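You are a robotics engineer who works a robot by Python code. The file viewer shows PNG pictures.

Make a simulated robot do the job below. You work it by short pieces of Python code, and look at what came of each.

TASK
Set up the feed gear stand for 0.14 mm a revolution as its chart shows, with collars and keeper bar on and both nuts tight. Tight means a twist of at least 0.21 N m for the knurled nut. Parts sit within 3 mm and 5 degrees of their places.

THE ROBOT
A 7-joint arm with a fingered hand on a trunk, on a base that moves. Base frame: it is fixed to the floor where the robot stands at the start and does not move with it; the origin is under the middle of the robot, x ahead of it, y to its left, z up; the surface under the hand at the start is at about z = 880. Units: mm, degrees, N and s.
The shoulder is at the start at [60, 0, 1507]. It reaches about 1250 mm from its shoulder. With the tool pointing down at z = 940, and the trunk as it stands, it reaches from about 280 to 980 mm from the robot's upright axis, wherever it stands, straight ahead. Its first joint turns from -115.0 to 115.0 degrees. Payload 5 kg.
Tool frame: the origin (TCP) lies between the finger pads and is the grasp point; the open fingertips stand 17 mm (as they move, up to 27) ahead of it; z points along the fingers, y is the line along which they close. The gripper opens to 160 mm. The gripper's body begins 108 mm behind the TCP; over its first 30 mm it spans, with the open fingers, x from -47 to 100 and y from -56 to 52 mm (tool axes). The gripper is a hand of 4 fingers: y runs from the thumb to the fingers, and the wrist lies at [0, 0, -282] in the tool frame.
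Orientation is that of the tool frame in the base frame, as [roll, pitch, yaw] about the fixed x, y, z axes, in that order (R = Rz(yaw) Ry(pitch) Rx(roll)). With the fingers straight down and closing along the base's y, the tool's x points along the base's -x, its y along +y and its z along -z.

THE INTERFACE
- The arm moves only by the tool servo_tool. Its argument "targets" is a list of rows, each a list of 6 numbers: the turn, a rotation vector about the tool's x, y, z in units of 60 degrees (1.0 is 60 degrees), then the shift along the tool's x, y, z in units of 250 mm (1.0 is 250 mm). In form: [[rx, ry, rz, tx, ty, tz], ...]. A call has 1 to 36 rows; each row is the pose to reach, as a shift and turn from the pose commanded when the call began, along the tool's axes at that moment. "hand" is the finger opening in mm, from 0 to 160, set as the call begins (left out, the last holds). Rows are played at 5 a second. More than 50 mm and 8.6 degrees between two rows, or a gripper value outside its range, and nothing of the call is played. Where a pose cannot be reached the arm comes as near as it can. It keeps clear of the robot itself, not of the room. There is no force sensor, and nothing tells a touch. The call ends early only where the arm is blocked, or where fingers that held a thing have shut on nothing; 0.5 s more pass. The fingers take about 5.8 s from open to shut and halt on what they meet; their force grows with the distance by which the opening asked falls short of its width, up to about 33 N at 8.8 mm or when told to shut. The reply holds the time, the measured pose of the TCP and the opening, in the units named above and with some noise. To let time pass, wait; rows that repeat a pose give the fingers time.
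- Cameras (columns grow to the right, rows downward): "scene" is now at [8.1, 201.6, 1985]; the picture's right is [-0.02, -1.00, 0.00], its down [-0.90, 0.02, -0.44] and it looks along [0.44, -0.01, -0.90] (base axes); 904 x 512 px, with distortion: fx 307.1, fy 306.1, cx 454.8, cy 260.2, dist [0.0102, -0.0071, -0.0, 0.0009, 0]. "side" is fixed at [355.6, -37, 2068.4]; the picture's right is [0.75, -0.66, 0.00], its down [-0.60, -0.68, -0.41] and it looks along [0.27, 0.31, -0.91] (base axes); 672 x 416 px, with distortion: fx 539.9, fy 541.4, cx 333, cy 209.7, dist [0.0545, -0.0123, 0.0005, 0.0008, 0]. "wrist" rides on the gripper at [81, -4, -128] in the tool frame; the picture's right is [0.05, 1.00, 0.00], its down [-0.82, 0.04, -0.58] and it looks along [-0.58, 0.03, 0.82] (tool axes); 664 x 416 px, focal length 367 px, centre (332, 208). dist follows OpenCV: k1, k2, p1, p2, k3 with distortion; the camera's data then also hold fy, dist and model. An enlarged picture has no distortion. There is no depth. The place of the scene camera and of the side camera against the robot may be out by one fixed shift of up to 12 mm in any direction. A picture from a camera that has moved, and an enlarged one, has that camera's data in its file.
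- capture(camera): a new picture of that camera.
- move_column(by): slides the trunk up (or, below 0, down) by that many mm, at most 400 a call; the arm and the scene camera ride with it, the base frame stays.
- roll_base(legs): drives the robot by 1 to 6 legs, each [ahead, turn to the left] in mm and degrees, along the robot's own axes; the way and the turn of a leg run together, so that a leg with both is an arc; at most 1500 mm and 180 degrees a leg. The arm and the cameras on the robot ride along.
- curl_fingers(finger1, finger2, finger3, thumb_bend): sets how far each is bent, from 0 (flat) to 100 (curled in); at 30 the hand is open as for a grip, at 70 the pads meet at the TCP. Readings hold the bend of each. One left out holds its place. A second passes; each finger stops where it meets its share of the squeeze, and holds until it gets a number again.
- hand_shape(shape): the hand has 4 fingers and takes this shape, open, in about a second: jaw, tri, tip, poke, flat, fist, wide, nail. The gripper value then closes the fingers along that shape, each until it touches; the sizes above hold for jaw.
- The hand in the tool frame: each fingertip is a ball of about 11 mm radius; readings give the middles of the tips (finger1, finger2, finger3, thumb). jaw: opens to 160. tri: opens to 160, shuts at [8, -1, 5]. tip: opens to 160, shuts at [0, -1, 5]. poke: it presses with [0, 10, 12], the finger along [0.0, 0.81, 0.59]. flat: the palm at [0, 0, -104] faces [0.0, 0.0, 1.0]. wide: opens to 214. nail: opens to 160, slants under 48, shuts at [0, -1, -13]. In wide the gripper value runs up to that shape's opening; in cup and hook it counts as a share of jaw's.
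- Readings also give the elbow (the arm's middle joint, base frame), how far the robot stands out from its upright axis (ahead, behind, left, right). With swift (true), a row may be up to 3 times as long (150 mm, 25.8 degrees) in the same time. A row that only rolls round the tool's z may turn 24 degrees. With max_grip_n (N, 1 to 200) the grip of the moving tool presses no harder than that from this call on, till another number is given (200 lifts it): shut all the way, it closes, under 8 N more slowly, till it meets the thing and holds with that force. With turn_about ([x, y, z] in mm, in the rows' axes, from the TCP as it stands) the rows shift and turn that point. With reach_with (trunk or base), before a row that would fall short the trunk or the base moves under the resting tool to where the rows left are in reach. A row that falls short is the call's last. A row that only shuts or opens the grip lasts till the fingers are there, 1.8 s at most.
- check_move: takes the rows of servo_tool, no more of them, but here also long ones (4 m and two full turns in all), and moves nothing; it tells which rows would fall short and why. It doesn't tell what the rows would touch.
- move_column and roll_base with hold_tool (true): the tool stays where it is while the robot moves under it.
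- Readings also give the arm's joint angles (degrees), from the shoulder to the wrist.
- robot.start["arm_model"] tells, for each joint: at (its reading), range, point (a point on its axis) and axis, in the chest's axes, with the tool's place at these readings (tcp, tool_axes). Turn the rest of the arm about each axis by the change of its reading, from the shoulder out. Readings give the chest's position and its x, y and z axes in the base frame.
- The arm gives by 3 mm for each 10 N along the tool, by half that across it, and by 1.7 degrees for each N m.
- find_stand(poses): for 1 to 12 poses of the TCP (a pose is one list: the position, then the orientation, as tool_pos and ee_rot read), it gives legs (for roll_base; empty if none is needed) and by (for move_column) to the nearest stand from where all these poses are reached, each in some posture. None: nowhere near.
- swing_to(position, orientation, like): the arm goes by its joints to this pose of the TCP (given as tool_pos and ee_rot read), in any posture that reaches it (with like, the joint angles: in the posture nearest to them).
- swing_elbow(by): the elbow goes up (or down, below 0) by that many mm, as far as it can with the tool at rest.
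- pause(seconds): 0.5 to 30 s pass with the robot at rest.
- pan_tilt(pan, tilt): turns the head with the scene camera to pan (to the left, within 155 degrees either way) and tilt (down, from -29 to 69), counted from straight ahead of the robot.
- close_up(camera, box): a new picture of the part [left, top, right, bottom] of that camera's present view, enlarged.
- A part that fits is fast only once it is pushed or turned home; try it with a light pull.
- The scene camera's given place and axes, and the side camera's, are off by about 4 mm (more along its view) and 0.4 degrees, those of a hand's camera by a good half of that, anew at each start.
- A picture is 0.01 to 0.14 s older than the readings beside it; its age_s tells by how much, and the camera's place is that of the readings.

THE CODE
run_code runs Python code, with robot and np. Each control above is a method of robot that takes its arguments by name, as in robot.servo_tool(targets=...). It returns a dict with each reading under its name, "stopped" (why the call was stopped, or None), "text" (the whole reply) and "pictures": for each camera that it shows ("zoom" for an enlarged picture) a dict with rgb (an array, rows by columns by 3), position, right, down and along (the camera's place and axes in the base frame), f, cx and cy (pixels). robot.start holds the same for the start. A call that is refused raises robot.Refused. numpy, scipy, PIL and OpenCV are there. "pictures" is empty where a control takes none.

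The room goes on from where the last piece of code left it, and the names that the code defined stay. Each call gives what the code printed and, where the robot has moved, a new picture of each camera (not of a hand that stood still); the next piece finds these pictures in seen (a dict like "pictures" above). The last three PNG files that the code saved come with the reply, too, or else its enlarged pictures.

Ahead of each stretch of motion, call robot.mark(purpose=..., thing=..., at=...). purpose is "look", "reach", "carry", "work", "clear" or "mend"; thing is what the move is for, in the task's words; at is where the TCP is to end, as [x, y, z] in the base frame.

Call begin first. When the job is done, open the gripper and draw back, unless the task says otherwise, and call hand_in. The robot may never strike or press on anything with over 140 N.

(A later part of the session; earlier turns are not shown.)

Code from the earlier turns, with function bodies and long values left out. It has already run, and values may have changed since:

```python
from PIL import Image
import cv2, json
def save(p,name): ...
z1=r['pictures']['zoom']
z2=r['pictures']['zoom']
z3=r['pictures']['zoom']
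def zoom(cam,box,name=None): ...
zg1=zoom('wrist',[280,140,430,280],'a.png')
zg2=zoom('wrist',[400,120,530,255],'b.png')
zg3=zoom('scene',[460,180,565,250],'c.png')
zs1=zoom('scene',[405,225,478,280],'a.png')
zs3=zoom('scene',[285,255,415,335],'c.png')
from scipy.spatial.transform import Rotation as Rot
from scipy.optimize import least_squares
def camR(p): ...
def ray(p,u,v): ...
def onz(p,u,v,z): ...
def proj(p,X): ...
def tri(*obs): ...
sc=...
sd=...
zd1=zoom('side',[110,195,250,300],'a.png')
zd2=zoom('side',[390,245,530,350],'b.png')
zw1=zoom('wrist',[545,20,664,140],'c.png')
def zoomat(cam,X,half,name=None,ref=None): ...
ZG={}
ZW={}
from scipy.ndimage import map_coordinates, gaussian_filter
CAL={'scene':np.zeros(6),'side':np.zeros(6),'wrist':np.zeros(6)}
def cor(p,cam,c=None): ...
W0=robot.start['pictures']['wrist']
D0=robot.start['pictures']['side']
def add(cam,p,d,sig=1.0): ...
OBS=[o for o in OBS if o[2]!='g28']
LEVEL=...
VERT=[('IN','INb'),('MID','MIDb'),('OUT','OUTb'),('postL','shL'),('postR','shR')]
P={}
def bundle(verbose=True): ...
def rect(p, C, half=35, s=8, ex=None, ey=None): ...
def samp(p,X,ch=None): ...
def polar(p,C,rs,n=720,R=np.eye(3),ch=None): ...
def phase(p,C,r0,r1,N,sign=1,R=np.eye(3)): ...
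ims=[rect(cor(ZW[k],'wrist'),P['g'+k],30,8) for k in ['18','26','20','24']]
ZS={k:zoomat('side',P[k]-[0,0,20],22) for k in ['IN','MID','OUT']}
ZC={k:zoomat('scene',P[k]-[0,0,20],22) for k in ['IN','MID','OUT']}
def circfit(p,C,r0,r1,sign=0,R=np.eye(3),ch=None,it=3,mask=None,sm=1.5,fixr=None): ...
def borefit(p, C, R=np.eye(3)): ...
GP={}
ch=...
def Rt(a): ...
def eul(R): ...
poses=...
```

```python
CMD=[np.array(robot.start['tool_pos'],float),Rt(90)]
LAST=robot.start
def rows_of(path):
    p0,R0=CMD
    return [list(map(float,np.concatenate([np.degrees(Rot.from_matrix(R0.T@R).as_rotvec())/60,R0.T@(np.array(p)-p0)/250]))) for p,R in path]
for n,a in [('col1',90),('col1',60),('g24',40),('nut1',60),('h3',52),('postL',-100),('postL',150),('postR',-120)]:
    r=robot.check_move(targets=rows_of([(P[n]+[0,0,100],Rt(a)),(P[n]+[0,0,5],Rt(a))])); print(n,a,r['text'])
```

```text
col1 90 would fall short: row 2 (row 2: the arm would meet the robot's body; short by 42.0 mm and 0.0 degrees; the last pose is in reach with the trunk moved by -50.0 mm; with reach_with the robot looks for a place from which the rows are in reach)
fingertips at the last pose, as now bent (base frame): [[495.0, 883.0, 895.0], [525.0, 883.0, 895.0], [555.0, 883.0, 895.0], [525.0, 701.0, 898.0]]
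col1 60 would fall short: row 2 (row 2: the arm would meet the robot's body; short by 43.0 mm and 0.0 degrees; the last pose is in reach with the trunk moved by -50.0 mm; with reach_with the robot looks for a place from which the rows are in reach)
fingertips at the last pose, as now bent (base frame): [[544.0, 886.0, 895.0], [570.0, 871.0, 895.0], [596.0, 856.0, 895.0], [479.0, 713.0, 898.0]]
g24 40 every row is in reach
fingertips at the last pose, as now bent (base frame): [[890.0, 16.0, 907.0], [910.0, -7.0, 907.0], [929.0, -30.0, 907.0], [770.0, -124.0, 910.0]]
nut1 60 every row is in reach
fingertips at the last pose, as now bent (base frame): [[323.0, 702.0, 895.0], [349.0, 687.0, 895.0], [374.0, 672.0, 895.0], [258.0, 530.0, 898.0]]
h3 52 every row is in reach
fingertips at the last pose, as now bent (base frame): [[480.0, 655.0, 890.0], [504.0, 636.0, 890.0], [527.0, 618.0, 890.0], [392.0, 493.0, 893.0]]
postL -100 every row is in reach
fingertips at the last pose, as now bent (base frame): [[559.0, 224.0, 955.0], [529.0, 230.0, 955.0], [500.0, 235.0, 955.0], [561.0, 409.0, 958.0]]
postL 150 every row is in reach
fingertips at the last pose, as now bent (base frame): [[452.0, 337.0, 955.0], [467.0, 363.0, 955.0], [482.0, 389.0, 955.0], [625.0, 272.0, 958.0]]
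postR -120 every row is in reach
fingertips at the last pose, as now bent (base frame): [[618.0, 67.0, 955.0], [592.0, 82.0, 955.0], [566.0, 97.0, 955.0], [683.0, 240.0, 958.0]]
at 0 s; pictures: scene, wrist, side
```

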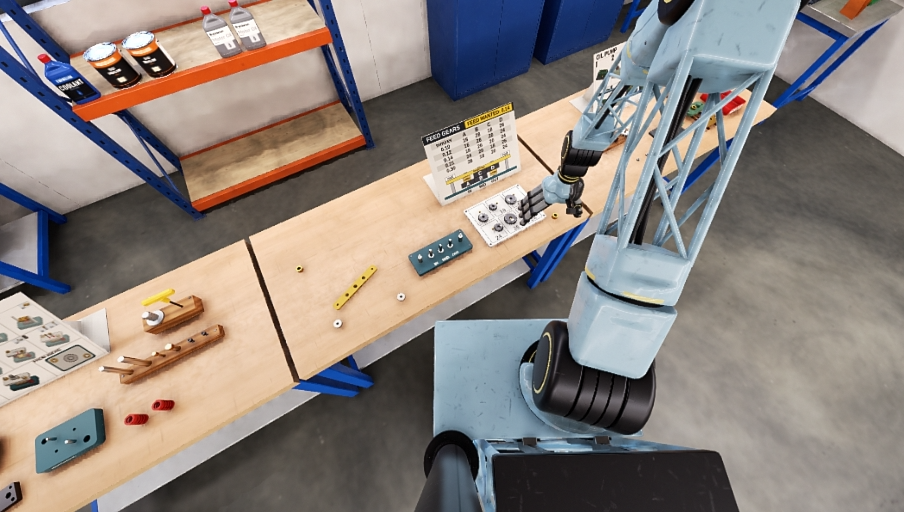

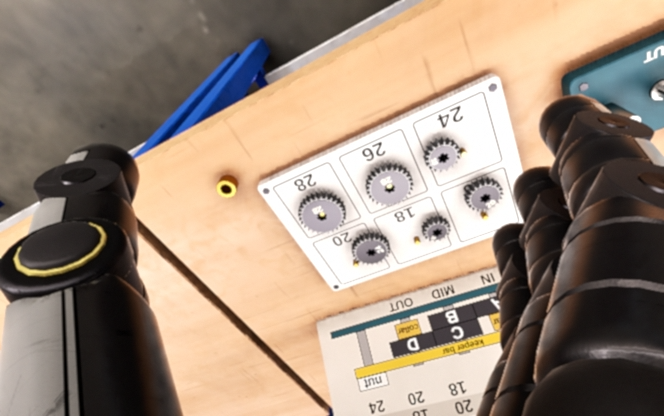

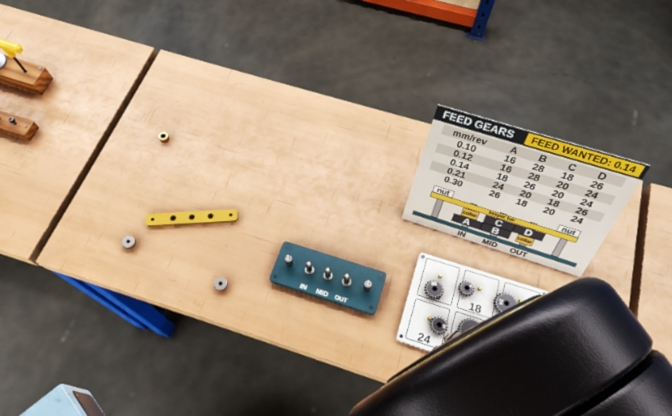

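```python
from scipy.spatial.transform import Slerp
def show(r):
    print({k:r.get(k) for k in ['stopped','time','tool_pos','ee_rot','finger_gap','bend','fingertips','joint angles','chest position']})
def meas(r=None):
    r=r or LAST
    return np.array(r['tool_pos'],float),Rot.from_euler('xyz',r['ee_rot'],degrees=True).as_matrix()
robot.mark(purpose='reach',thing='gear A (18 teeth)',at=[698,-1,920])
r=robot.hand_shape(shape='tip'); show(r)
r=robot.move_column(by=-100); show(r); LAST=r
CMD[0]=CMD[0]+[0,0,-100]
print(r['text'])
```

```text
{'stopped': None, 'time': 0.9, 'tool_pos': [597.7, -129.5, 1145.7], 'ee_rot': [-180.0, 0.0, 180.0], 'finger_gap': 159.8, 'bend': [2.0, 30.0, 2.0, 25.0], 'fingertips': [[30.1, 124.1, -14.1], [0.2, 90.5, 7.1], [-30.1, 124.0, -14.4], [-0.1, -92.7, 3.7]], 'joint angles': [15.8, 41.8, 2.7, 119.6, -5.5, 18.7, -98.6], 'chest position': [0.1, 0.4, 1506.5]}
{'stopped': None, 'time': 2.7, 'tool_pos': [597.2, -130.8, 1045.6], 'ee_rot': [-180.0, 0.0, 180.0], 'finger_gap': 159.8, 'bend': [1.0, 30.0, 1.0, 30.0], 'fingertips': [[29.5, 125.5, -14.9], [0.2, 90.5, 7.1], [-30.1, 124.9, -15.2], [-0.1, -92.7, 3.7]], 'joint angles': [15.9, 41.8, 2.7, 119.7, -5.7, 18.7, -98.4], 'chest position': [1.4, -0.4, 1407.6]}
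time: 2.7
tool_pos: [597.2, -130.8, 1045.6]
ee_rot: [-180.0, 0.0, 180.0]
finger_gap: 159.8
shape: tip
bend: [1.0, 30.0, 1.0, 30.0]
fingertips: [[29.5, 125.5, -14.9], [0.2, 90.5, 7.1], [-30.1, 124.9, -15.2], [-0.1, -92.7, 3.7]]
joint angles: [15.9, 41.8, 2.7, 119.7, -5.7, 18.7, -98.4]
elbow: [412.6, -97.8, 1751.1]
trunk travel left (down, up): [-762.0, 228.0]
robot x, y, heading: [0.5, 1.2, -0.2]
stands out: [655.0, 310.0, 350.0, 350.0]
chest position: [1.4, -0.4, 1407.6]
chest axes: [[1.0, 0.0, -0.0004], [0.0, 1.0, 0.0001], [0.0004, -0.0001, 1.0]]
head pan, tilt: [-1.4, 63.8]
at 3 s; pictures: scene, wrist, side
```

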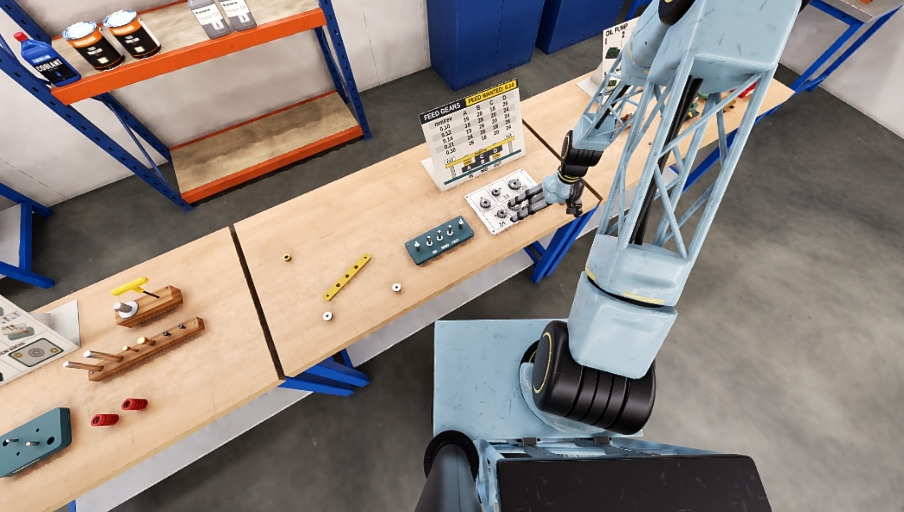

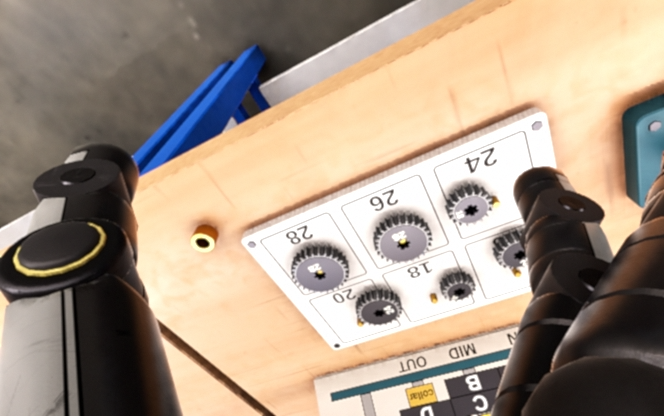

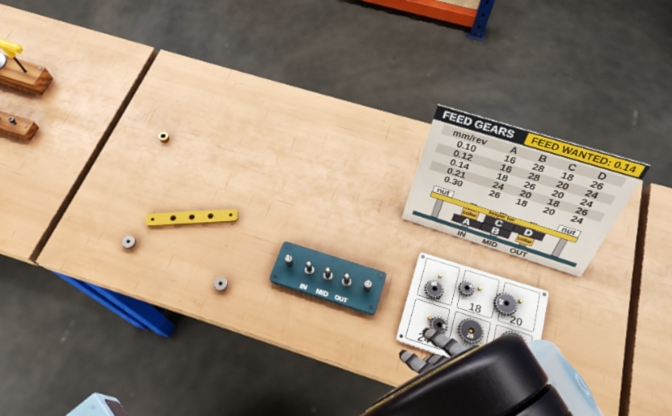

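```python
def kind(n):
    if n[0]=='g': return 'gear'
    if n in('b1','b2','b3','b4','t1','t2','t3','t4'): return 'bolt'
    if n in('IN','MID','OUT'): return 'tip'
    if n.startswith('post'): return 'stud'
    if n.startswith('col'): return 'col'
    if n.startswith('nut'): return 'nut'
    if n in('h1','h5'): return 'hs'
    if n[0]=='h': return 'hb'
    if n.startswith('sh'): return 'sh'
    return 'fl'
def hexfit(p,C):
    C=np.array(C,float)
    for _ in range(3):
        rs=np.arange(2,6.2,0.05); t,I=polar(p,C,rs,180)
        I=gaussian_filter(I,(0.5,2),mode=('wrap','nearest')); g=np.abs(np.gradient(I,axis=1))
        j=g.argmax(1); xy=np.stack([rs[j]*np.cos(t),rs[j]*np.sin(t)],1)
        def f(x):
            q=xy-x[:2]; a=np.arctan2(q[:,1],q[:,0])-x[3]; a=(a+np.pi/6)%(np.pi/3)-np.pi/6
            return np.linalg.norm(q,axis=1)*np.cos(a)-x[2]
        s=min([least_squares(f,[0,0,3.7,a0],loss='cauchy',f_scale=0.15) for a0 in (0,.52)],key=lambda s:s.cost); C[:2]+=s.x[:2]
    return C,s.x[2],np.mean(np.abs(s.fun)<0.2)
def feat(p,n,X):
    k=kind(n)
    if k=='gear': C,ph,rr,q=borefit(p,X); return C,rr[1],q
    if k=='bolt': return hexfit(p,X)
    if k=='tip': return circfit(p,X,1.8,5.2,-1)
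    if k=='stud': return circfit(p,X,1.2,4.2,-1)
    if k=='col': return circfit(p,X,4,9,1)
    if k=='nut': return circfit(p,X,2,7.5,1)
    if k=='hs': return circfit(p,X,2,7.5,1)
    if k=='hb': return circfit(p,X,4,10,1)
    if k=='sh': return circfit(p,X,6,10,-1)
    if k=='fl': return circfit(p,X,8,12,-1)
OB=[]; STN={}
def observe(cam,names,st=None,thumb=None,qmin=0.5,half=22):
    st=st or ('%s@%.1f'%(cam,LAST['time']) if cam!='side' else 'side')
    ref=cor(robot.capture(camera=cam)['pictures'][cam],cam); H,W=ref['rgb'].shape[:2]; ims=[]; out={}
    for n in names:
        u,v=proj(ref,P[n])
        if not(8<u<W-8 and 8<v<H-8): continue
        z=zoomat(cam,P[n],half,ref=ref); p=cor(z,cam)
        try: C,r,q=feat(p,n,P[n])
        except Exception as e: C,r,q=P[n],0,0
        good=q>=qmin and np.linalg.norm(C-P[n])<5
        print(cam,n,(C-P[n])[:2],round(r,2),round(q,2),'' if good else 'REJ')
        if good:
            OB[:]=[o for o in OB if not(o['st']==st and o['n']==n)]
            OB.append(dict(cam=cam,st=st,p={k:v for k,v in z.items() if k!='rgb'},n=n,uv=proj(p,C))); out[n]=C
        im=rect(p,C,14,7).copy(); cv2.circle(im,(98*16-8,98*16-8),int(abs(r)*7*16),(255,0,0) if good else (0,0,255),1,cv2.LINE_AA,4); cv2.putText(im,n,(2,12),0,.45,(255,0,0),1); ims.append(im)
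    if thumb and ims:
        while len(ims)%6: ims.append(ims[0]*0)
        Image.fromarray(np.vstack([np.hstack(ims[i:i+6]) for i in range(0,len(ims),6)])).save(thumb)
    return out
P['g28']=onz(cor(zg1,'wrist'),234,229,909.9)
allp=[n for n in P]
observe('side',allp,thumb='a.png'); observe('scene',allp,thumb='b.png'); observe('wrist',['g18','g26','g24','g16','g28','t2','t3','t4','b3','col2'],thumb='c.png');
```

```text
side IN [-0.01  0.21] 3.52 1.0 
side INb [0.19 0.31] 10.18 0.76 
side MID [0.17 0.33] 3.52 1.0 
side MIDb [0.35 0.38] 10.18 0.73 
side OUT [0.04 0.29] 3.52 1.0 
side OUTb [0.26 0.34] 10.18 0.71 
side b1 [0.03 0.07] 3.49 1.0 
side b2 [0.2  0.34] 3.5 0.98 
side b3 [-0.22 -0.14] 3.7 0.75 
side b4 [-0.59  0.08] 3.81 0.62 
side col1 [-0.13 -0.37] 7.36 0.69 
side col2 [-0.49  0.42] 7.68 0.18 REJ
side g16 [0.19 0.09] 6.51 0.85 
side g18 [ 0.01 -0.1 ] 6.48 0.74 
side g20 [ 0.09 -0.01] 6.5 0.84 
side g24 [-0.15 -0.16] 6.49 0.72 
side g26 [-0.63  0.06] 6.55 0.83 
side h1 [-0.09 -0.26] 4.44 1.0 
side h2 [-0.15 -0.08] 7.12 1.0 
side h3 [ 0.07 -0.11] 7.12 1.0 
side h4 [ 0.09 -0.03] 7.13 1.0 
side h5 [ 0.2  -0.03] 4.44 1.0 
side nut1 [-0.13 -0.2 ] 4.66 0.97 
side nut2 [ 0.15 -0.1 ] 4.68 0.99 
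side postL [-0.11  0.07] 2.99 1.0 
side postR [ 0.24 -0.13] 2.99 1.0 
side shL [0.07 0.36] 7.6 0.71 
side shR [0.51 0.01] 7.6 0.77 
side t1 [0.42 0.29] 3.72 0.68 
side t2 [ 0.43 -0.11] 3.69 0.82 
side t3 [0.46 0.6 ] 3.86 0.19 REJ
side t4 [-0.4  -0.22] 3.94 0.99 
side g28 [-1.6  -5.11] 7.33 0.36 REJ
scene IN [-0.89 -0.01] 3.56 0.92 
scene INb [-0.32  0.05] 10.19 0.72 
scene MID [-0.76  0.15] 3.56 0.92 
scene MIDb [-0.17  0.15] 10.2 0.71 
scene OUT [-0.88  0.13] 3.59 0.92 
scene OUTb [-0.32  0.13] 10.2 0.68 
scene b1 [-0.35 -0.31] 3.49 0.95 
scene b2 [-0.25  0.07] 3.51 0.89 
scene b3 [-0.41 -0.21] 3.5 0.99 
scene b4 [-0.81 -0.35] 3.51 0.83 
scene col1 [-0.45 -0.58] 7.25 0.78 
scene col2 [-0.46 -1.02] 6.61 0.12 REJ
scene g16 [-0.47 -0.05] 6.51 0.86 
scene g18 [-0.61 -0.12] 6.53 0.87 
scene g20 [-0.51 -0.14] 6.5 0.88 
scene g24 [-0.9  -0.18] 6.51 0.87 
scene g26 [-55.81  -9.72] 7.68 0.91 REJ
scene h1 [-0.58 -0.46] 4.45 1.0 
scene h2 [-0.62 -0.29] 7.13 0.98 
scene h3 [-0.45 -0.31] 7.15 0.98 
scene h4 [-0.43 -0.26] 7.14 1.0 
scene h5 [-0.31 -0.29] 4.45 1.0 
scene nut1 [-0.68 -0.29] 4.78 0.81 
scene nut2 [-0.48 -0.19] 4.8 0.76 
scene postL [-1.29 -0.05] 3.01 0.99 
scene postR [-1.03 -0.09] 3.02 0.94 
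scene shL [-0.69  0.08] 7.61 0.72 
scene shR [-0.34 -0.13] 7.62 0.71 
scene t1 [-0.52 -0.26] 4.24 0.7 
scene t2 [-0.98 -0.12] 4.38 0.62 
scene t3 [-0.42  0.24] 4.43 0.23 REJ
scene t4 [-0.91 -0.27] 4.14 0.79 
scene g28 [-16.33  -5.49] 13.19 0.85 REJ
wrist g18 [1.13 1.45] 6.51 0.85 
wrist g26 [0.53 1.61] 6.5 0.76 
wrist g24 [1.18 1.51] 6.51 0.86 
wrist g16 [1.52 1.9 ] 6.52 0.84 
wrist g28 [0.22 1.14] 6.49 0.71 
wrist t2 [0.48 1.73] 4.67 0.53 
wrist t3 [1.43 0.92] 3.94 0.67 
wrist t4 [0.7  1.88] 3.94 0.65 
wrist b3 [0.92 2.31] 3.55 0.83 
wrist col2 [1.59 0.25] 7.1 0.71
at 3 s; pictures: a.png, b.png, c.png
```

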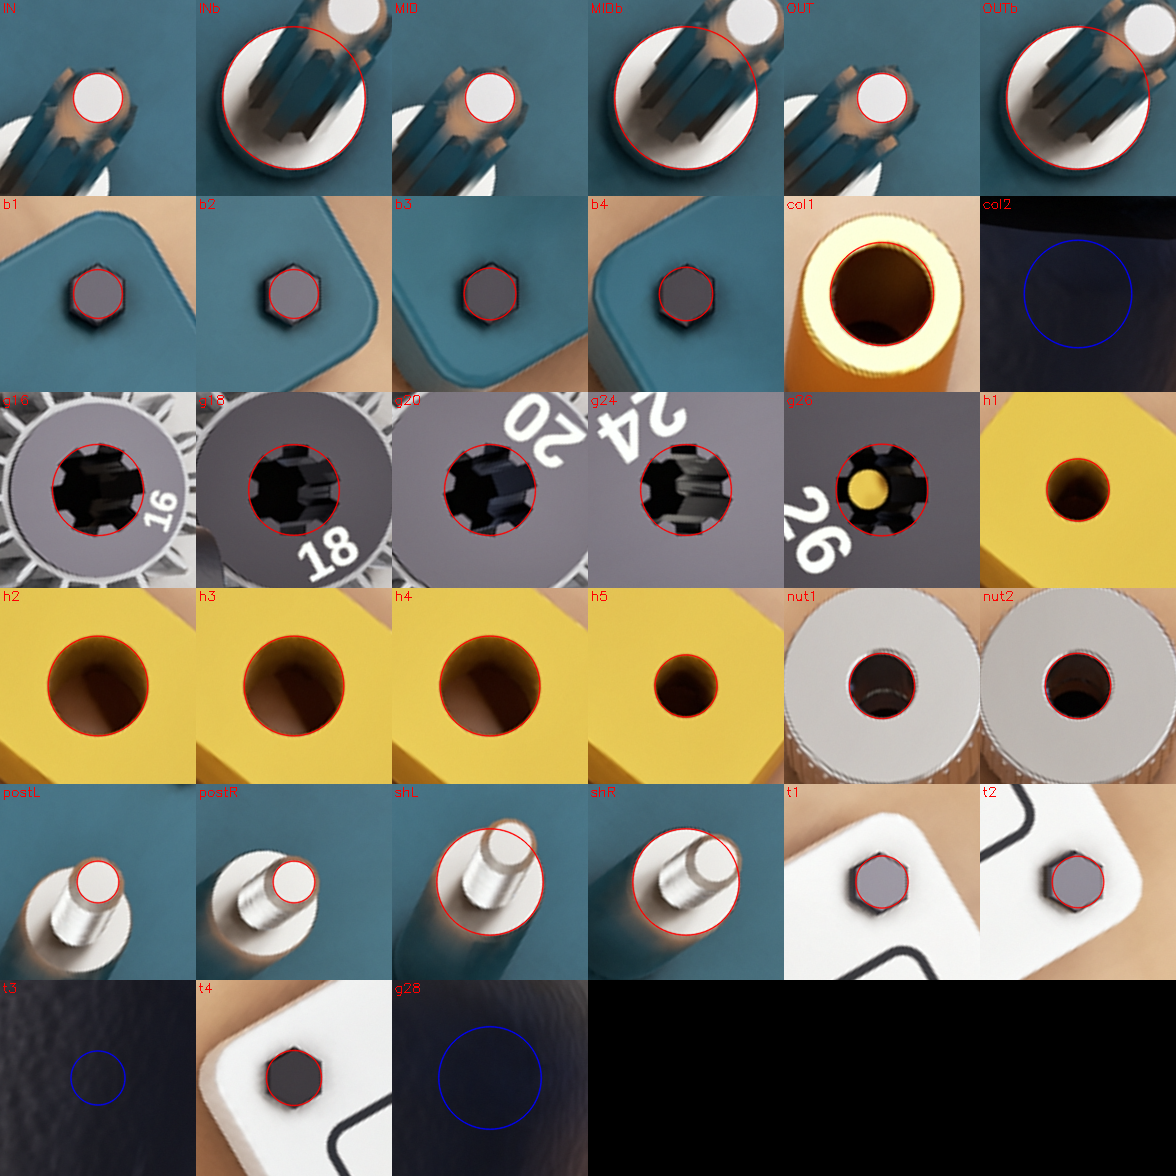

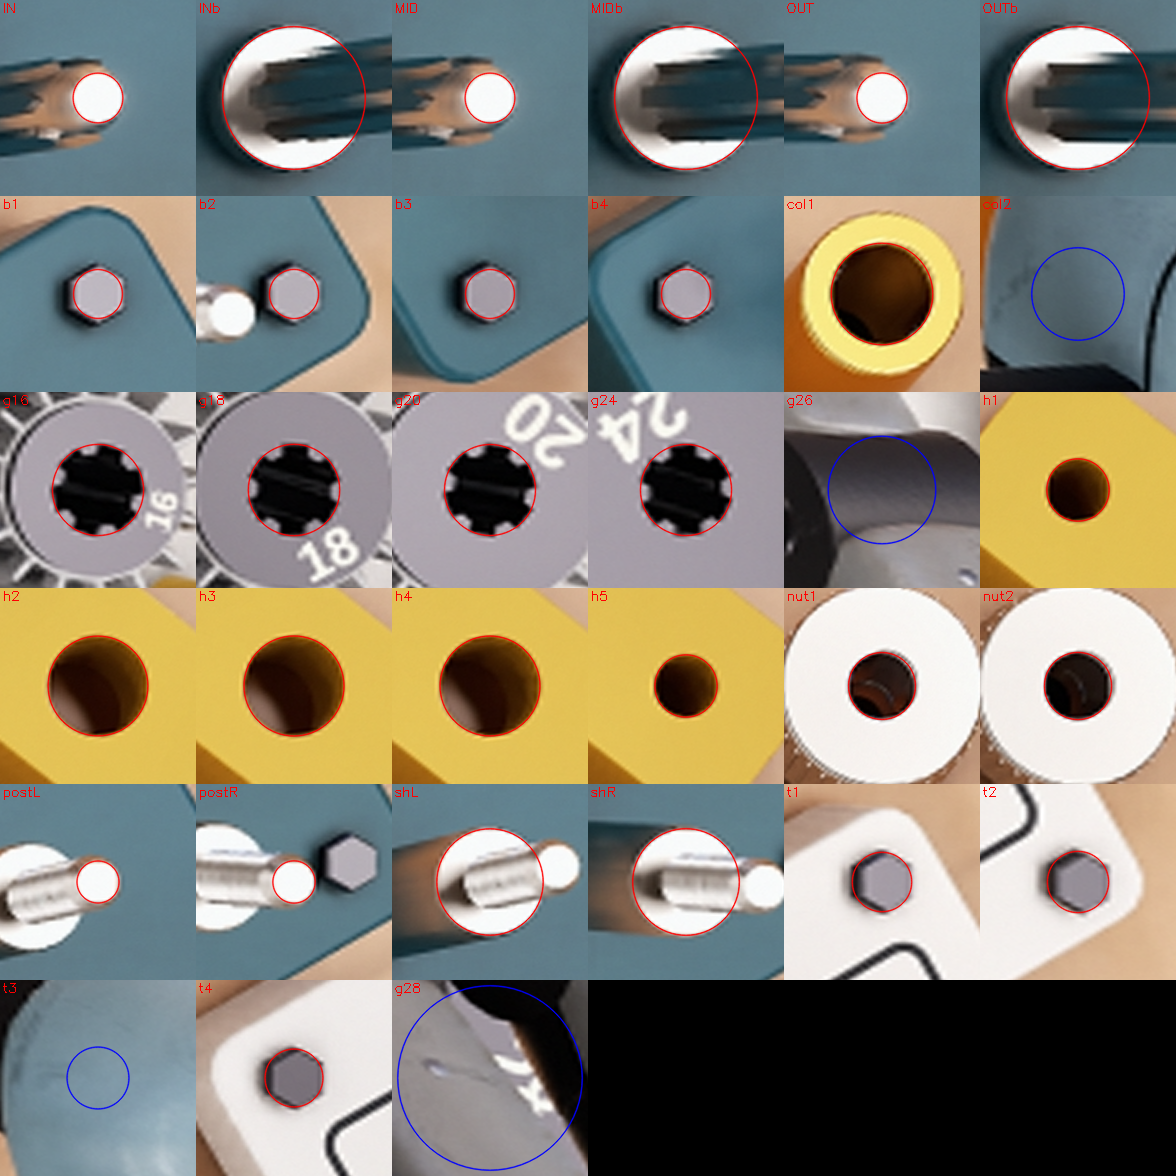

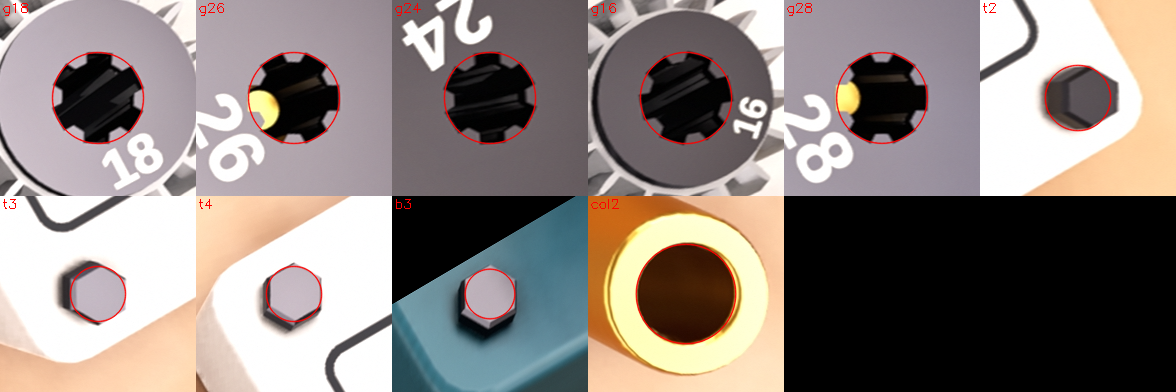

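```python
for k in ['18','26','20','24']:
    for cam,Z in (('scene',ZG),('wrist',ZW)):
        p=cor(Z[k],cam); C=borefit(p,P['g'+k])[0]
        OB.append(dict(cam=cam,st=cam+'@0',p={a:b for a,b in Z[k].items() if a!='rgb'},n='g'+k,uv=proj(p,C)))
for Z,ns in ((zs1,['IN','MID','OUT','postL','postR','INb','MIDb','OUTb','shL','shR']),(zs3,['h1','h3','h5','col1']),(zg3,['col2'])):
    for n in ns:
        p=cor(Z,'scene'); C=feat(p,n,P[n])[0]
        OB.append(dict(cam='scene',st='scene@0',p={a:b for a,b in Z.items() if a!='rgb'},n=n,uv=proj(p,C)))
LEVEL[6].append('g28')
SIG={'gear':.08,'bolt':.3,'tip':.06,'stud':.06,'col':.2,'nut':.15,'hs':.06,'hb':.06,'sh':.1,'fl':.1}
def bundle(verbose=()):
    names=sorted({o['n'] for o in OB}); sts=sorted({o['st'] for o in OB}); cams=list(CAL)
    ni=np.array([names.index(o['n']) for o in OB]); si=np.array([sts.index(o['st']) for o in OB]); ci=np.array([cams.index(o['cam']) for o in OB])
    Rs=np.array([camR(cor(o['p'],o['cam'],np.zeros(6))) for o in OB]); Os=np.array([o['p']['position'] for o in OB])
    xy=np.array([(o['uv']-[o['p']['cx'],o['p']['cy']])/o['p']['f'] for o in OB]); sg=np.array([SIG[kind(o['n'])] for o in OB])
    x0=np.concatenate([CAL[c] for c in cams]+[P[n] for n in names]+[STN.get(s,np.zeros(6)) for s in sts]); k=18+3*len(names)
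    pr=np.concatenate([[1.5,1.5,2,.2,.2,.2] if c=='wrist' else [6,6,7,.35,.35,.35] for c in cams])
    ps=np.concatenate([[.01]*3+[.001]*3 if s=='side' else [.5,.5,.5,.03,.03,.03] for s in sts])
    LV=[[names.index(n) for n in L if n in names] for L in LEVEL]; LV=[L for L in LV if len(L)>1]
    VT=np.array([(names.index(a),names.index(b)) for a,b in VERT])
    def res(x):
        C=x[:18].reshape(3,6); X=x[18:k].reshape(-1,3); S=x[k:].reshape(-1,6)
        c=C[ci]+S[si]; q=np.einsum('nji,nj->ni',Rs,X[ni]-Os)-c[:,:3]
        q=Rot.from_rotvec(-np.radians(c[:,3:])).apply(q)
        r=[((q[:,:2]-xy*q[:,2:])/sg[:,None]).ravel(),x[:18]/pr,x[k:]/ps]
        for L in LV: r.append((X[L,2]-X[L,2].mean())/0.05)
        r.append(((X[VT[:,0],:2]-X[VT[:,1],:2])/0.05).ravel())
        return np.concatenate(r)
    s=least_squares(res,x0,loss='soft_l1',f_scale=2.5,x_scale='jac')
    for i,c in enumerate(cams): CAL[c]=s.x[6*i:6*i+6]
    for i,n in enumerate(names): P[n]=s.x[18+3*i:21+3*i]
    for i,n in enumerate(sts): STN[n]=s.x[k+6*i:k+6*i+6]
    sd_=np.sqrt(np.diag(np.linalg.inv(s.jac.T@s.jac)))
    print('rms',round(np.sqrt(np.mean(s.fun**2)),2),CAL,sd_[12:18])
    print({n:STN[n][:3] for n in sts if n.startswith('wrist')})
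    for i,n in enumerate(names):
        if verbose is True or n in verbose: print(n,P[n],sd_[18+3*i:21+3*i])
bundle(['g18','g26','IN','INb','t4','shL','postL','h3','nut1','col1'])
w=robot.capture(camera='wrist')['pictures']['wrist']; print(w['position']-np.array(LAST['tool_pos']), W0['position']-np.array(robot.start['tool_pos']))
LOG=[]
def play(path,**kw):
    global LAST
    r=robot.servo_tool(targets=rows_of(path),**kw); LAST=r
    if r['stopped']: print('STOPPED',r['text'])
    CMD[0],CMD[1]=np.array(path[-1][0],float),path[-1][1]
    p,R=meas(r); LOG.append((CMD[0].copy(),CMD[1].copy(),{k:v for k,v in r.items() if k!='pictures'}))
    print('t',r['time'],'pos',p,'err',p-CMD[0],'rot err',np.degrees(Rot.from_matrix(R@CMD[1].T).as_rotvec()),'gap',r['finger_gap'],'tips',r['fingertips'][1],r['fingertips'][3],'j7',r['joint angles'][6])
    return r
def plan(wps,v=40,w=7.5,rad=25,ease=True):
    # smooth path through waypoints with rounded corners; v mm and w degrees per row at most
    pts=[CMD[0]]+[np.array(p,float) for p,_ in wps]; Rs=Rot.from_matrix([CMD[1]]+[R for _,R in wps]); n=len(pts)
    cur=[np.append(pts[0],0)]
    for i in range(1,n-1):
        a,b,c=[np.append(pts[j],j) for j in (i-1,i,i+1)]
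        l1=np.linalg.norm((b-a)[:3])+1e-6; l2=np.linalg.norm((c-b)[:3])+1e-6
        A=b+(a-b)*min(rad/l1,.5); B=b+(c-b)*min(rad/l2,.5)
        for t in np.linspace(0,1,12): cur.append((1-t)**2*A+2*t*(1-t)*b+t*t*B)
    cur.append(np.append(pts[-1],n-1)); cur=np.array(cur); sl=Slerp(np.arange(n),Rs); Rc=sl(cur[:,3])
    ds=np.maximum(np.linalg.norm(np.diff(cur[:,:3],axis=0),axis=1)/v,np.degrees((Rc[1:]*Rc[:-1].inv()).magnitude())/w)+1e-9
    S=np.concatenate([[0],np.cumsum(ds)]); m=max(1,int(np.ceil(S[-1]-1e-6)))
    while True:
        i=np.arange(m); sp=np.minimum(1,np.minimum((i+.8)/2.2,(m-1-i+.6)/2.4)) if ease else np.ones(m)
        if sp.sum()>=S[-1]-1e-6: break
        m+=1
    s=np.cumsum(sp)/sp.sum()*S[-1]; q=np.stack([np.interp(s,S,cur[:,j]) for j in range(4)],1)
    return [(x[:3],sl(min(x[3],n-1)).as_matrix()) for x in q]
def go(wps,v=40,w=7.5,rad=25,ease=True,hold=0,**kw):
    path=plan(wps,v,w,rad,ease); return play(path+[path[-1]]*hold,**kw)
```

```text
rms 0.32 {'scene': array([ 4.8 , -7.99, -3.36, -0.03, -0.02, -0.42]), 'side': array([ 4.33,  0.79, -2.95, -0.05,  0.08,  0.11]), 'wrist': array([ 0.57, -0.6 ,  0.19, -0.06, -0.07,  0.06])} [1.46 1.46 1.92 0.07 0.11 0.13]
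{'wrist@0': array([ 0.58,  0.16, -0.1 ]), 'wrist@2.7': array([-0.5 , -0.22,  0.11])}
IN [570.29 277.92 951.16] [2.02 2.23 2.38]
INb [570.29 277.92 906.33] [2.02 2.23 2.51]
col1 [525.13 794.25 897.59] [3.01 4.07 2.66]
g18 [698.49  -0.85 910.52] [1.95 1.72 2.48]
g26 [740.9  -54.15 910.53] [2.03 1.71 2.48]
h3 [449.03 566.65 892.03] [2.5  3.19 2.57]
nut1 [303.87 610.65 896.81] [2.68 3.4  2.58]
postL [546.29 319.33 956.18] [2.07 2.35 2.37]
shL [546.29 319.33 939.18] [2.07 2.35 2.42]
t4 [623.86  37.01 895.3 ] [1.86 1.72 2.55]
[-80.8  -2.5 129.1] [-81.3  -4.8 127.7]
at 3 s; pictures: none, as the robot has not moved
```

```python
robot.mark(purpose='reach',thing='gear A (18 teeth)',at=[698.5,-1,920])
r=go([([698.5,-1,975],Rt(58.4))],v=16,w=4,hand=60); show(r)
def wpos(): return robot.capture(camera='wrist')['pictures']['wrist']['position']
print(r['pictures'].keys())
p,R=meas(); print(R.T@(wpos()-p),wpos())
robot.check_move(targets=[[0,0,0,0,0,0.2]]); print(wpos())
```

```text
t 6.0 pos [698.1  -2.4 976.4] err [-0.4 -1.4  1.4] rot err [-0.03  0.14  0.2 ] gap 60.6 tips [0.0, 40.1, 5.9] [-0.5, -42.9, 3.7] j7 -66.4
{'stopped': None, 'time': 6.0, 'tool_pos': [698.1, -2.4, 976.4], 'ee_rot': [-179.9, -0.1, 148.6], 'finger_gap': 60.6, 'bend': [1.0, 55.0, 1.0, 55.0], 'fingertips': [[29.5, 125.5, -14.9], [0.0, 40.1, 5.9], [-30.1, 124.9, -15.2], [-0.5, -42.9, 3.7]], 'joint angles': [-3.1, 53.7, -4.2, 104.6, 9.1, 22.3, -66.4], 'chest position': [0.9, -0.2, 1407.6]}
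dict_keys([])
[  82.43   -4.12 -127.85] [ 625.9   37.1 1104.4]
[ 625.9   37.1 1104.4]
at 6 s; pictures: scene, wrist, side
```

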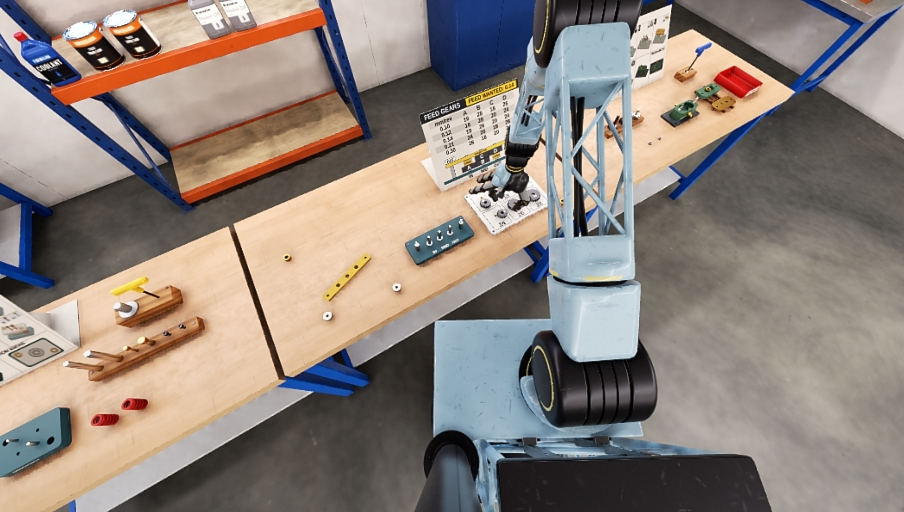

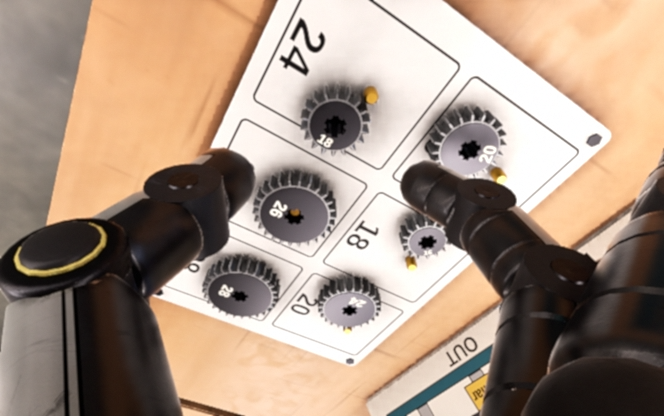

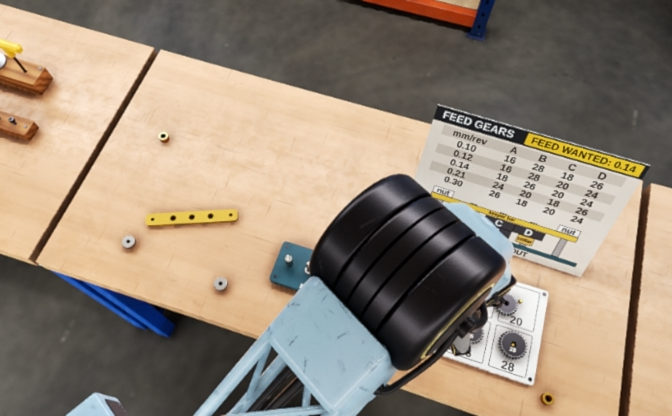

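```python
observe('wrist',['g18','g26','g24','g20','g16','g28','t1','t2'],thumb='a.png')
observe('side',['g28','col2','t3'])
bundle(['g18','g26','IN','INb','t4','shL','postL','h3','nut1','col1','col2'])
zt=zoom('wrist',[170,90,490,290],'b.png')
p,R=meas()
zz=zoomat('scene',p+[0,0,20],90,'c.png')
```

```text
wrist g18 [-1.08  1.22] 6.49 0.82 
wrist g26 [-1.15  1.17] 6.5 0.86 
wrist g24 [-1.15  0.97] 6.48 0.86 
wrist g20 [-1.04  1.08] 6.5 0.83 
wrist g16 [-1.15  1.02] 6.47 0.86 
wrist g28 [-1.21  1.08] 6.5 0.82 
wrist t1 [-0.76  1.16] 3.92 0.78 
wrist t2 [-0.02  0.09] 4.01 0.88 
side g28 [0.04 0.  ] 6.54 0.83 
side col2 [-0.28 -0.01] 7.19 0.93 
side t3 [-0.75  0.08] 4.08 0.96 
rms 0.36 {'scene': array([ 3.81, -7.9 , -3.34, -0.04, -0.05, -0.48]), 'side': array([ 3.9 , -0.4 , -2.42, -0.06,  0.04,  0.06]), 'wrist': array([ 1.56, -0.05,  0.89, -0.  ,  0.01, -0.02])} [1.11 1.28 1.62 0.05 0.09 0.12]
{'wrist@0': array([ 0.68,  0.17, -0.14]), 'wrist@2.7': array([-0.37, -0.36,  0.02]), 'wrist@6.0': array([-0.08,  0.17,  0.17])}
IN [570.23 279.61 950.58] [1.53 1.61 1.91]
INb [570.23 279.61 905.72] [1.53 1.61 1.97]
col1 [524.32 795.94 897.29] [2.58 2.9  2.01]
col2 [ 760.41 -247.19  897.29] [1.1  1.03 2.01]
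g18 [698.83   0.86 909.85] [1.09 1.09 1.95]
g26 [741.32 -52.43 909.87] [1.05 1.03 1.95]
h3 [448.54 568.29 891.53] [2.16 2.35 2.  ]
nut1 [303.27 612.15 896.32] [2.41 2.6  2.02]
postL [546.17 321.01 955.59] [1.62 1.71 1.91]
shL [546.17 321.01 938.59] [1.62 1.71 1.93]
t4 [623.94  38.58 895.12] [1.18 1.18 1.98]
at 6 s; pictures: a.png, b.png, c.png
```

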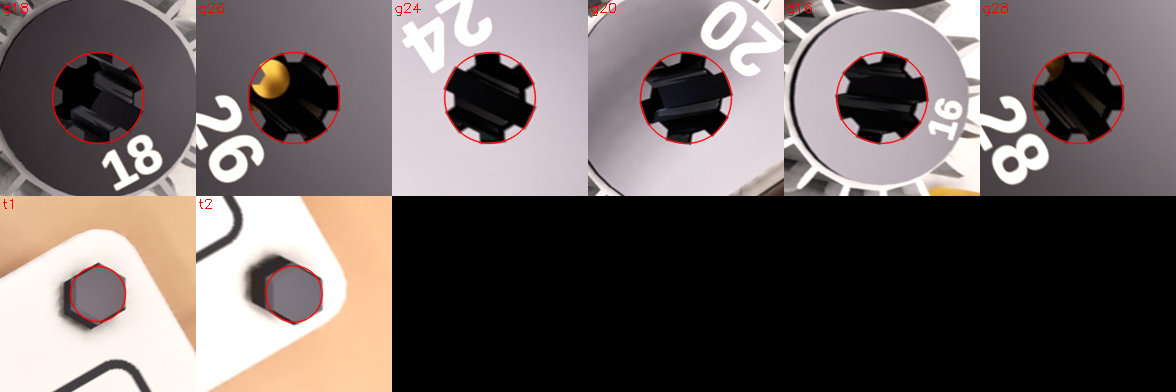

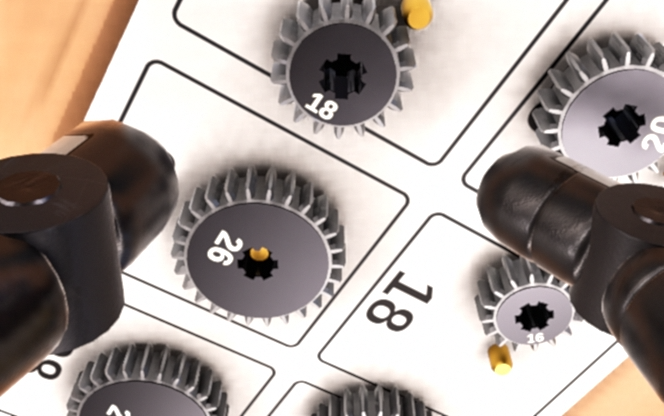

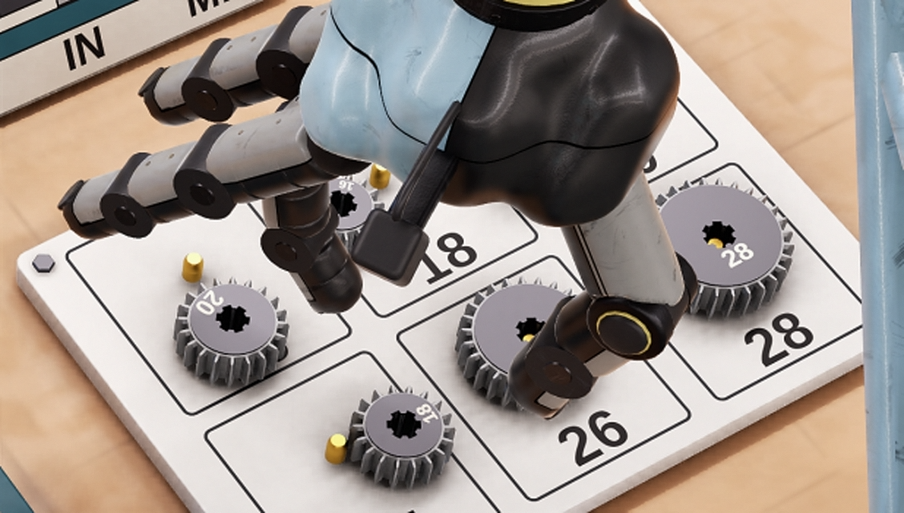

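```python
def ball(im,p,C,r,col=(255,0,0)):
    d=C-p['position']; L=np.linalg.norm(d); d/=L; a=np.cross(d,[0,0.3,1.]); a/=np.linalg.norm(a); b=np.cross(d,a); t=np.linspace(0,2*np.pi,60)
    uv=proj(p,C+r/np.sqrt(1-(r/L)**2)*(np.cos(t)[:,None]*a+np.sin(t)[:,None]*b))
    cv2.polylines(im,[np.round(uv*16).astype(np.int32)],True,col,1,cv2.LINE_AA,4)
def ring(im,p,C,r,col=(255,0,0),R=np.eye(3)):
    t=np.linspace(0,2*np.pi,90); uv=proj(p,np.array(C)+r*(np.cos(t)[:,None]*R[:,0]+np.sin(t)[:,None]*R[:,1]))
    cv2.polylines(im,[np.round(uv*16).astype(np.int32)],True,col,1,cv2.LINE_AA,4)
WC=np.array([81.3,-4.3,-127.9]); WR=Rt(90).T@camR(cor(W0,'wrist',np.zeros(6)))
def toolpic(z):
    q=dict(z); q['position']=WC.copy(); q['right'],q['down'],q['along']=WR.T; return cor(q,'wrist')
def gam(im,g=0.6): return (255*(im/255.)**g).astype(np.uint8)
q=toolpic(zt); im=gam(zt['rgb'])
ball(im,q,np.array([0,40.1,5.9]),11); ball(im,q,np.array([0,-42.9,3.7]),12.5); Image.fromarray(im).resize((1328,832),Image.BICUBIC).save('a.png')
p,R=meas(); p=CMD[0]
q=cor(zz,'scene'); im=gam(zz['rgb'])
for t,rr in zip(LAST['fingertips'],[11,11,11,12.5]): ball(im,q,p+R@np.array(t),rr)
for k in ['18','20']:
    ring(im,q,P['g'+k]-[0,0,16.3],int(k)-2.5,(0,255,0))
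Image.fromarray(im).resize((1356,768),Image.BICUBIC).save('b.png')
```

```text
at 6 s; pictures: a.png, b.png
```

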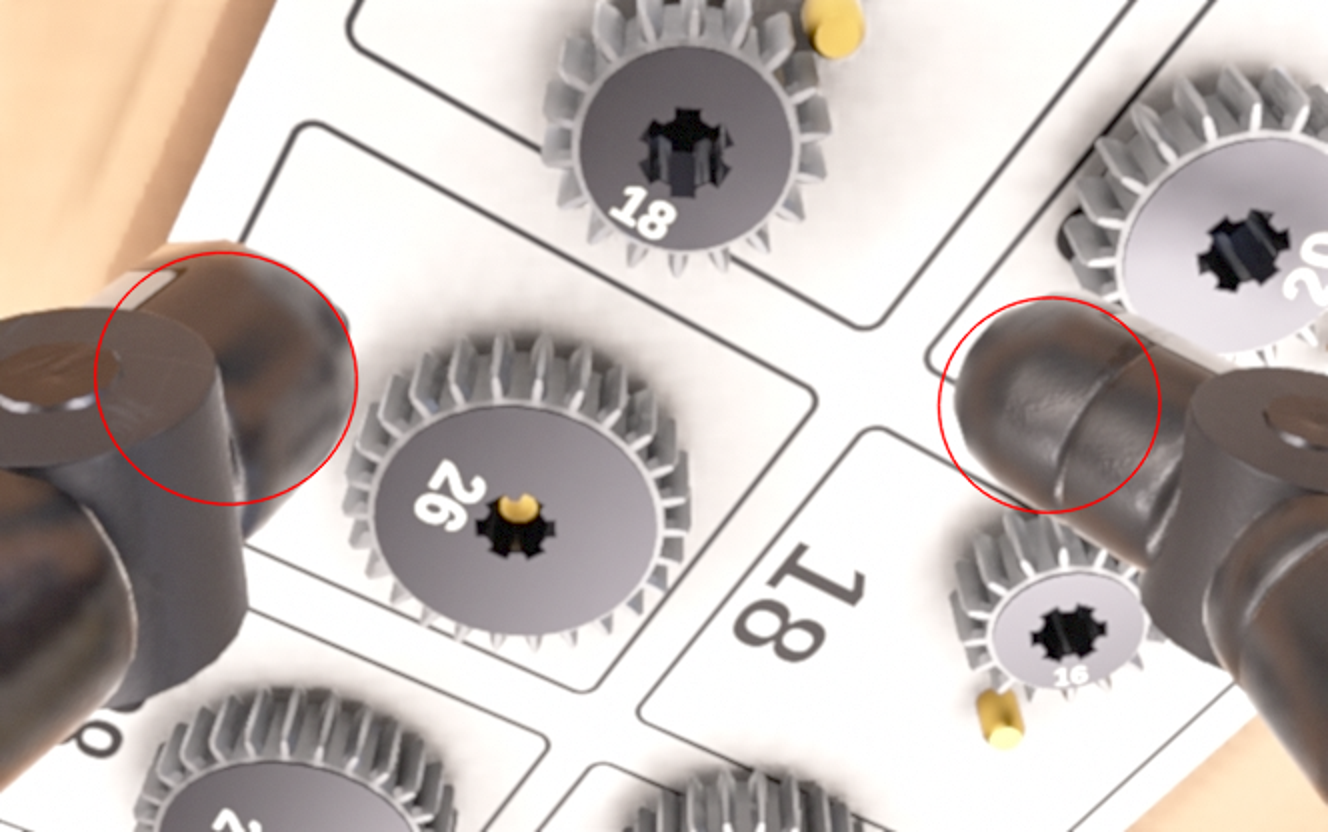

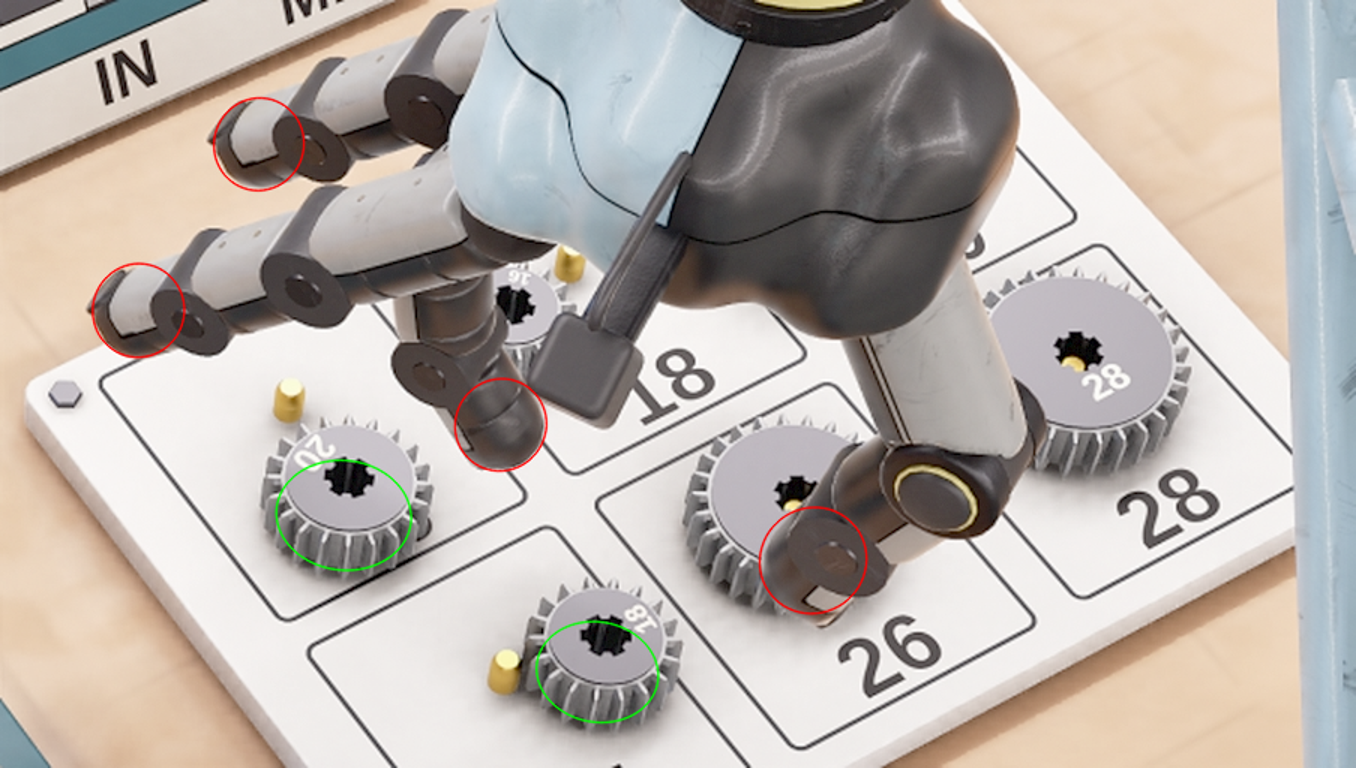

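```python
R=Rt(58.4); tg=np.array([P['g18'][0],P['g18'][1],910.7])+R@[0,0.6,0]
go([(tg+[0,0,25],R),(tg,R)],v=18,hand=49)
r=play([(tg,R)],hand=0,max_grip_n=15); show(r)
zt=zoom('wrist',[210,90,450,260],'a.png'); zz=zoomat('scene',tg,55,'b.png')
```

```text
t 7.7 pos [698.5   1.6 911.1] err [-0.65  0.23  0.4 ] rot err [-0.09  0.05  0.2 ] gap 48.8 tips [-0.4, 34.8, 5.3] [0.2, -36.7, 3.5] j7 -67.4
t 9.5 pos [698.6   1.4 910.7] err [-0.55  0.03  0.  ] rot err [-0.17  0.1   0.2 ] gap 35.5 tips [-0.2, 26.9, 4.9] [0.1, -30.4, 3.8] j7 -67.3
{'stopped': None, 'time': 9.5, 'tool_pos': [698.6, 1.4, 910.7], 'ee_rot': [-179.8, 0.0, 148.6], 'finger_gap': 35.5, 'bend': [16.0, 62.0, 16.0, 61.0], 'fingertips': [[30.1, 107.5, -1.6], [-0.2, 26.9, 4.9], [-30.6, 107.5, -2.1], [0.1, -30.4, 3.8]], 'joint angles': [-3.3, 60.5, -4.0, 101.4, 10.6, 18.7, -67.3], 'chest position': [0.9, -0.3, 1407.3]}
at 9 s; pictures: scene, wrist, side, a.png, b.png
```

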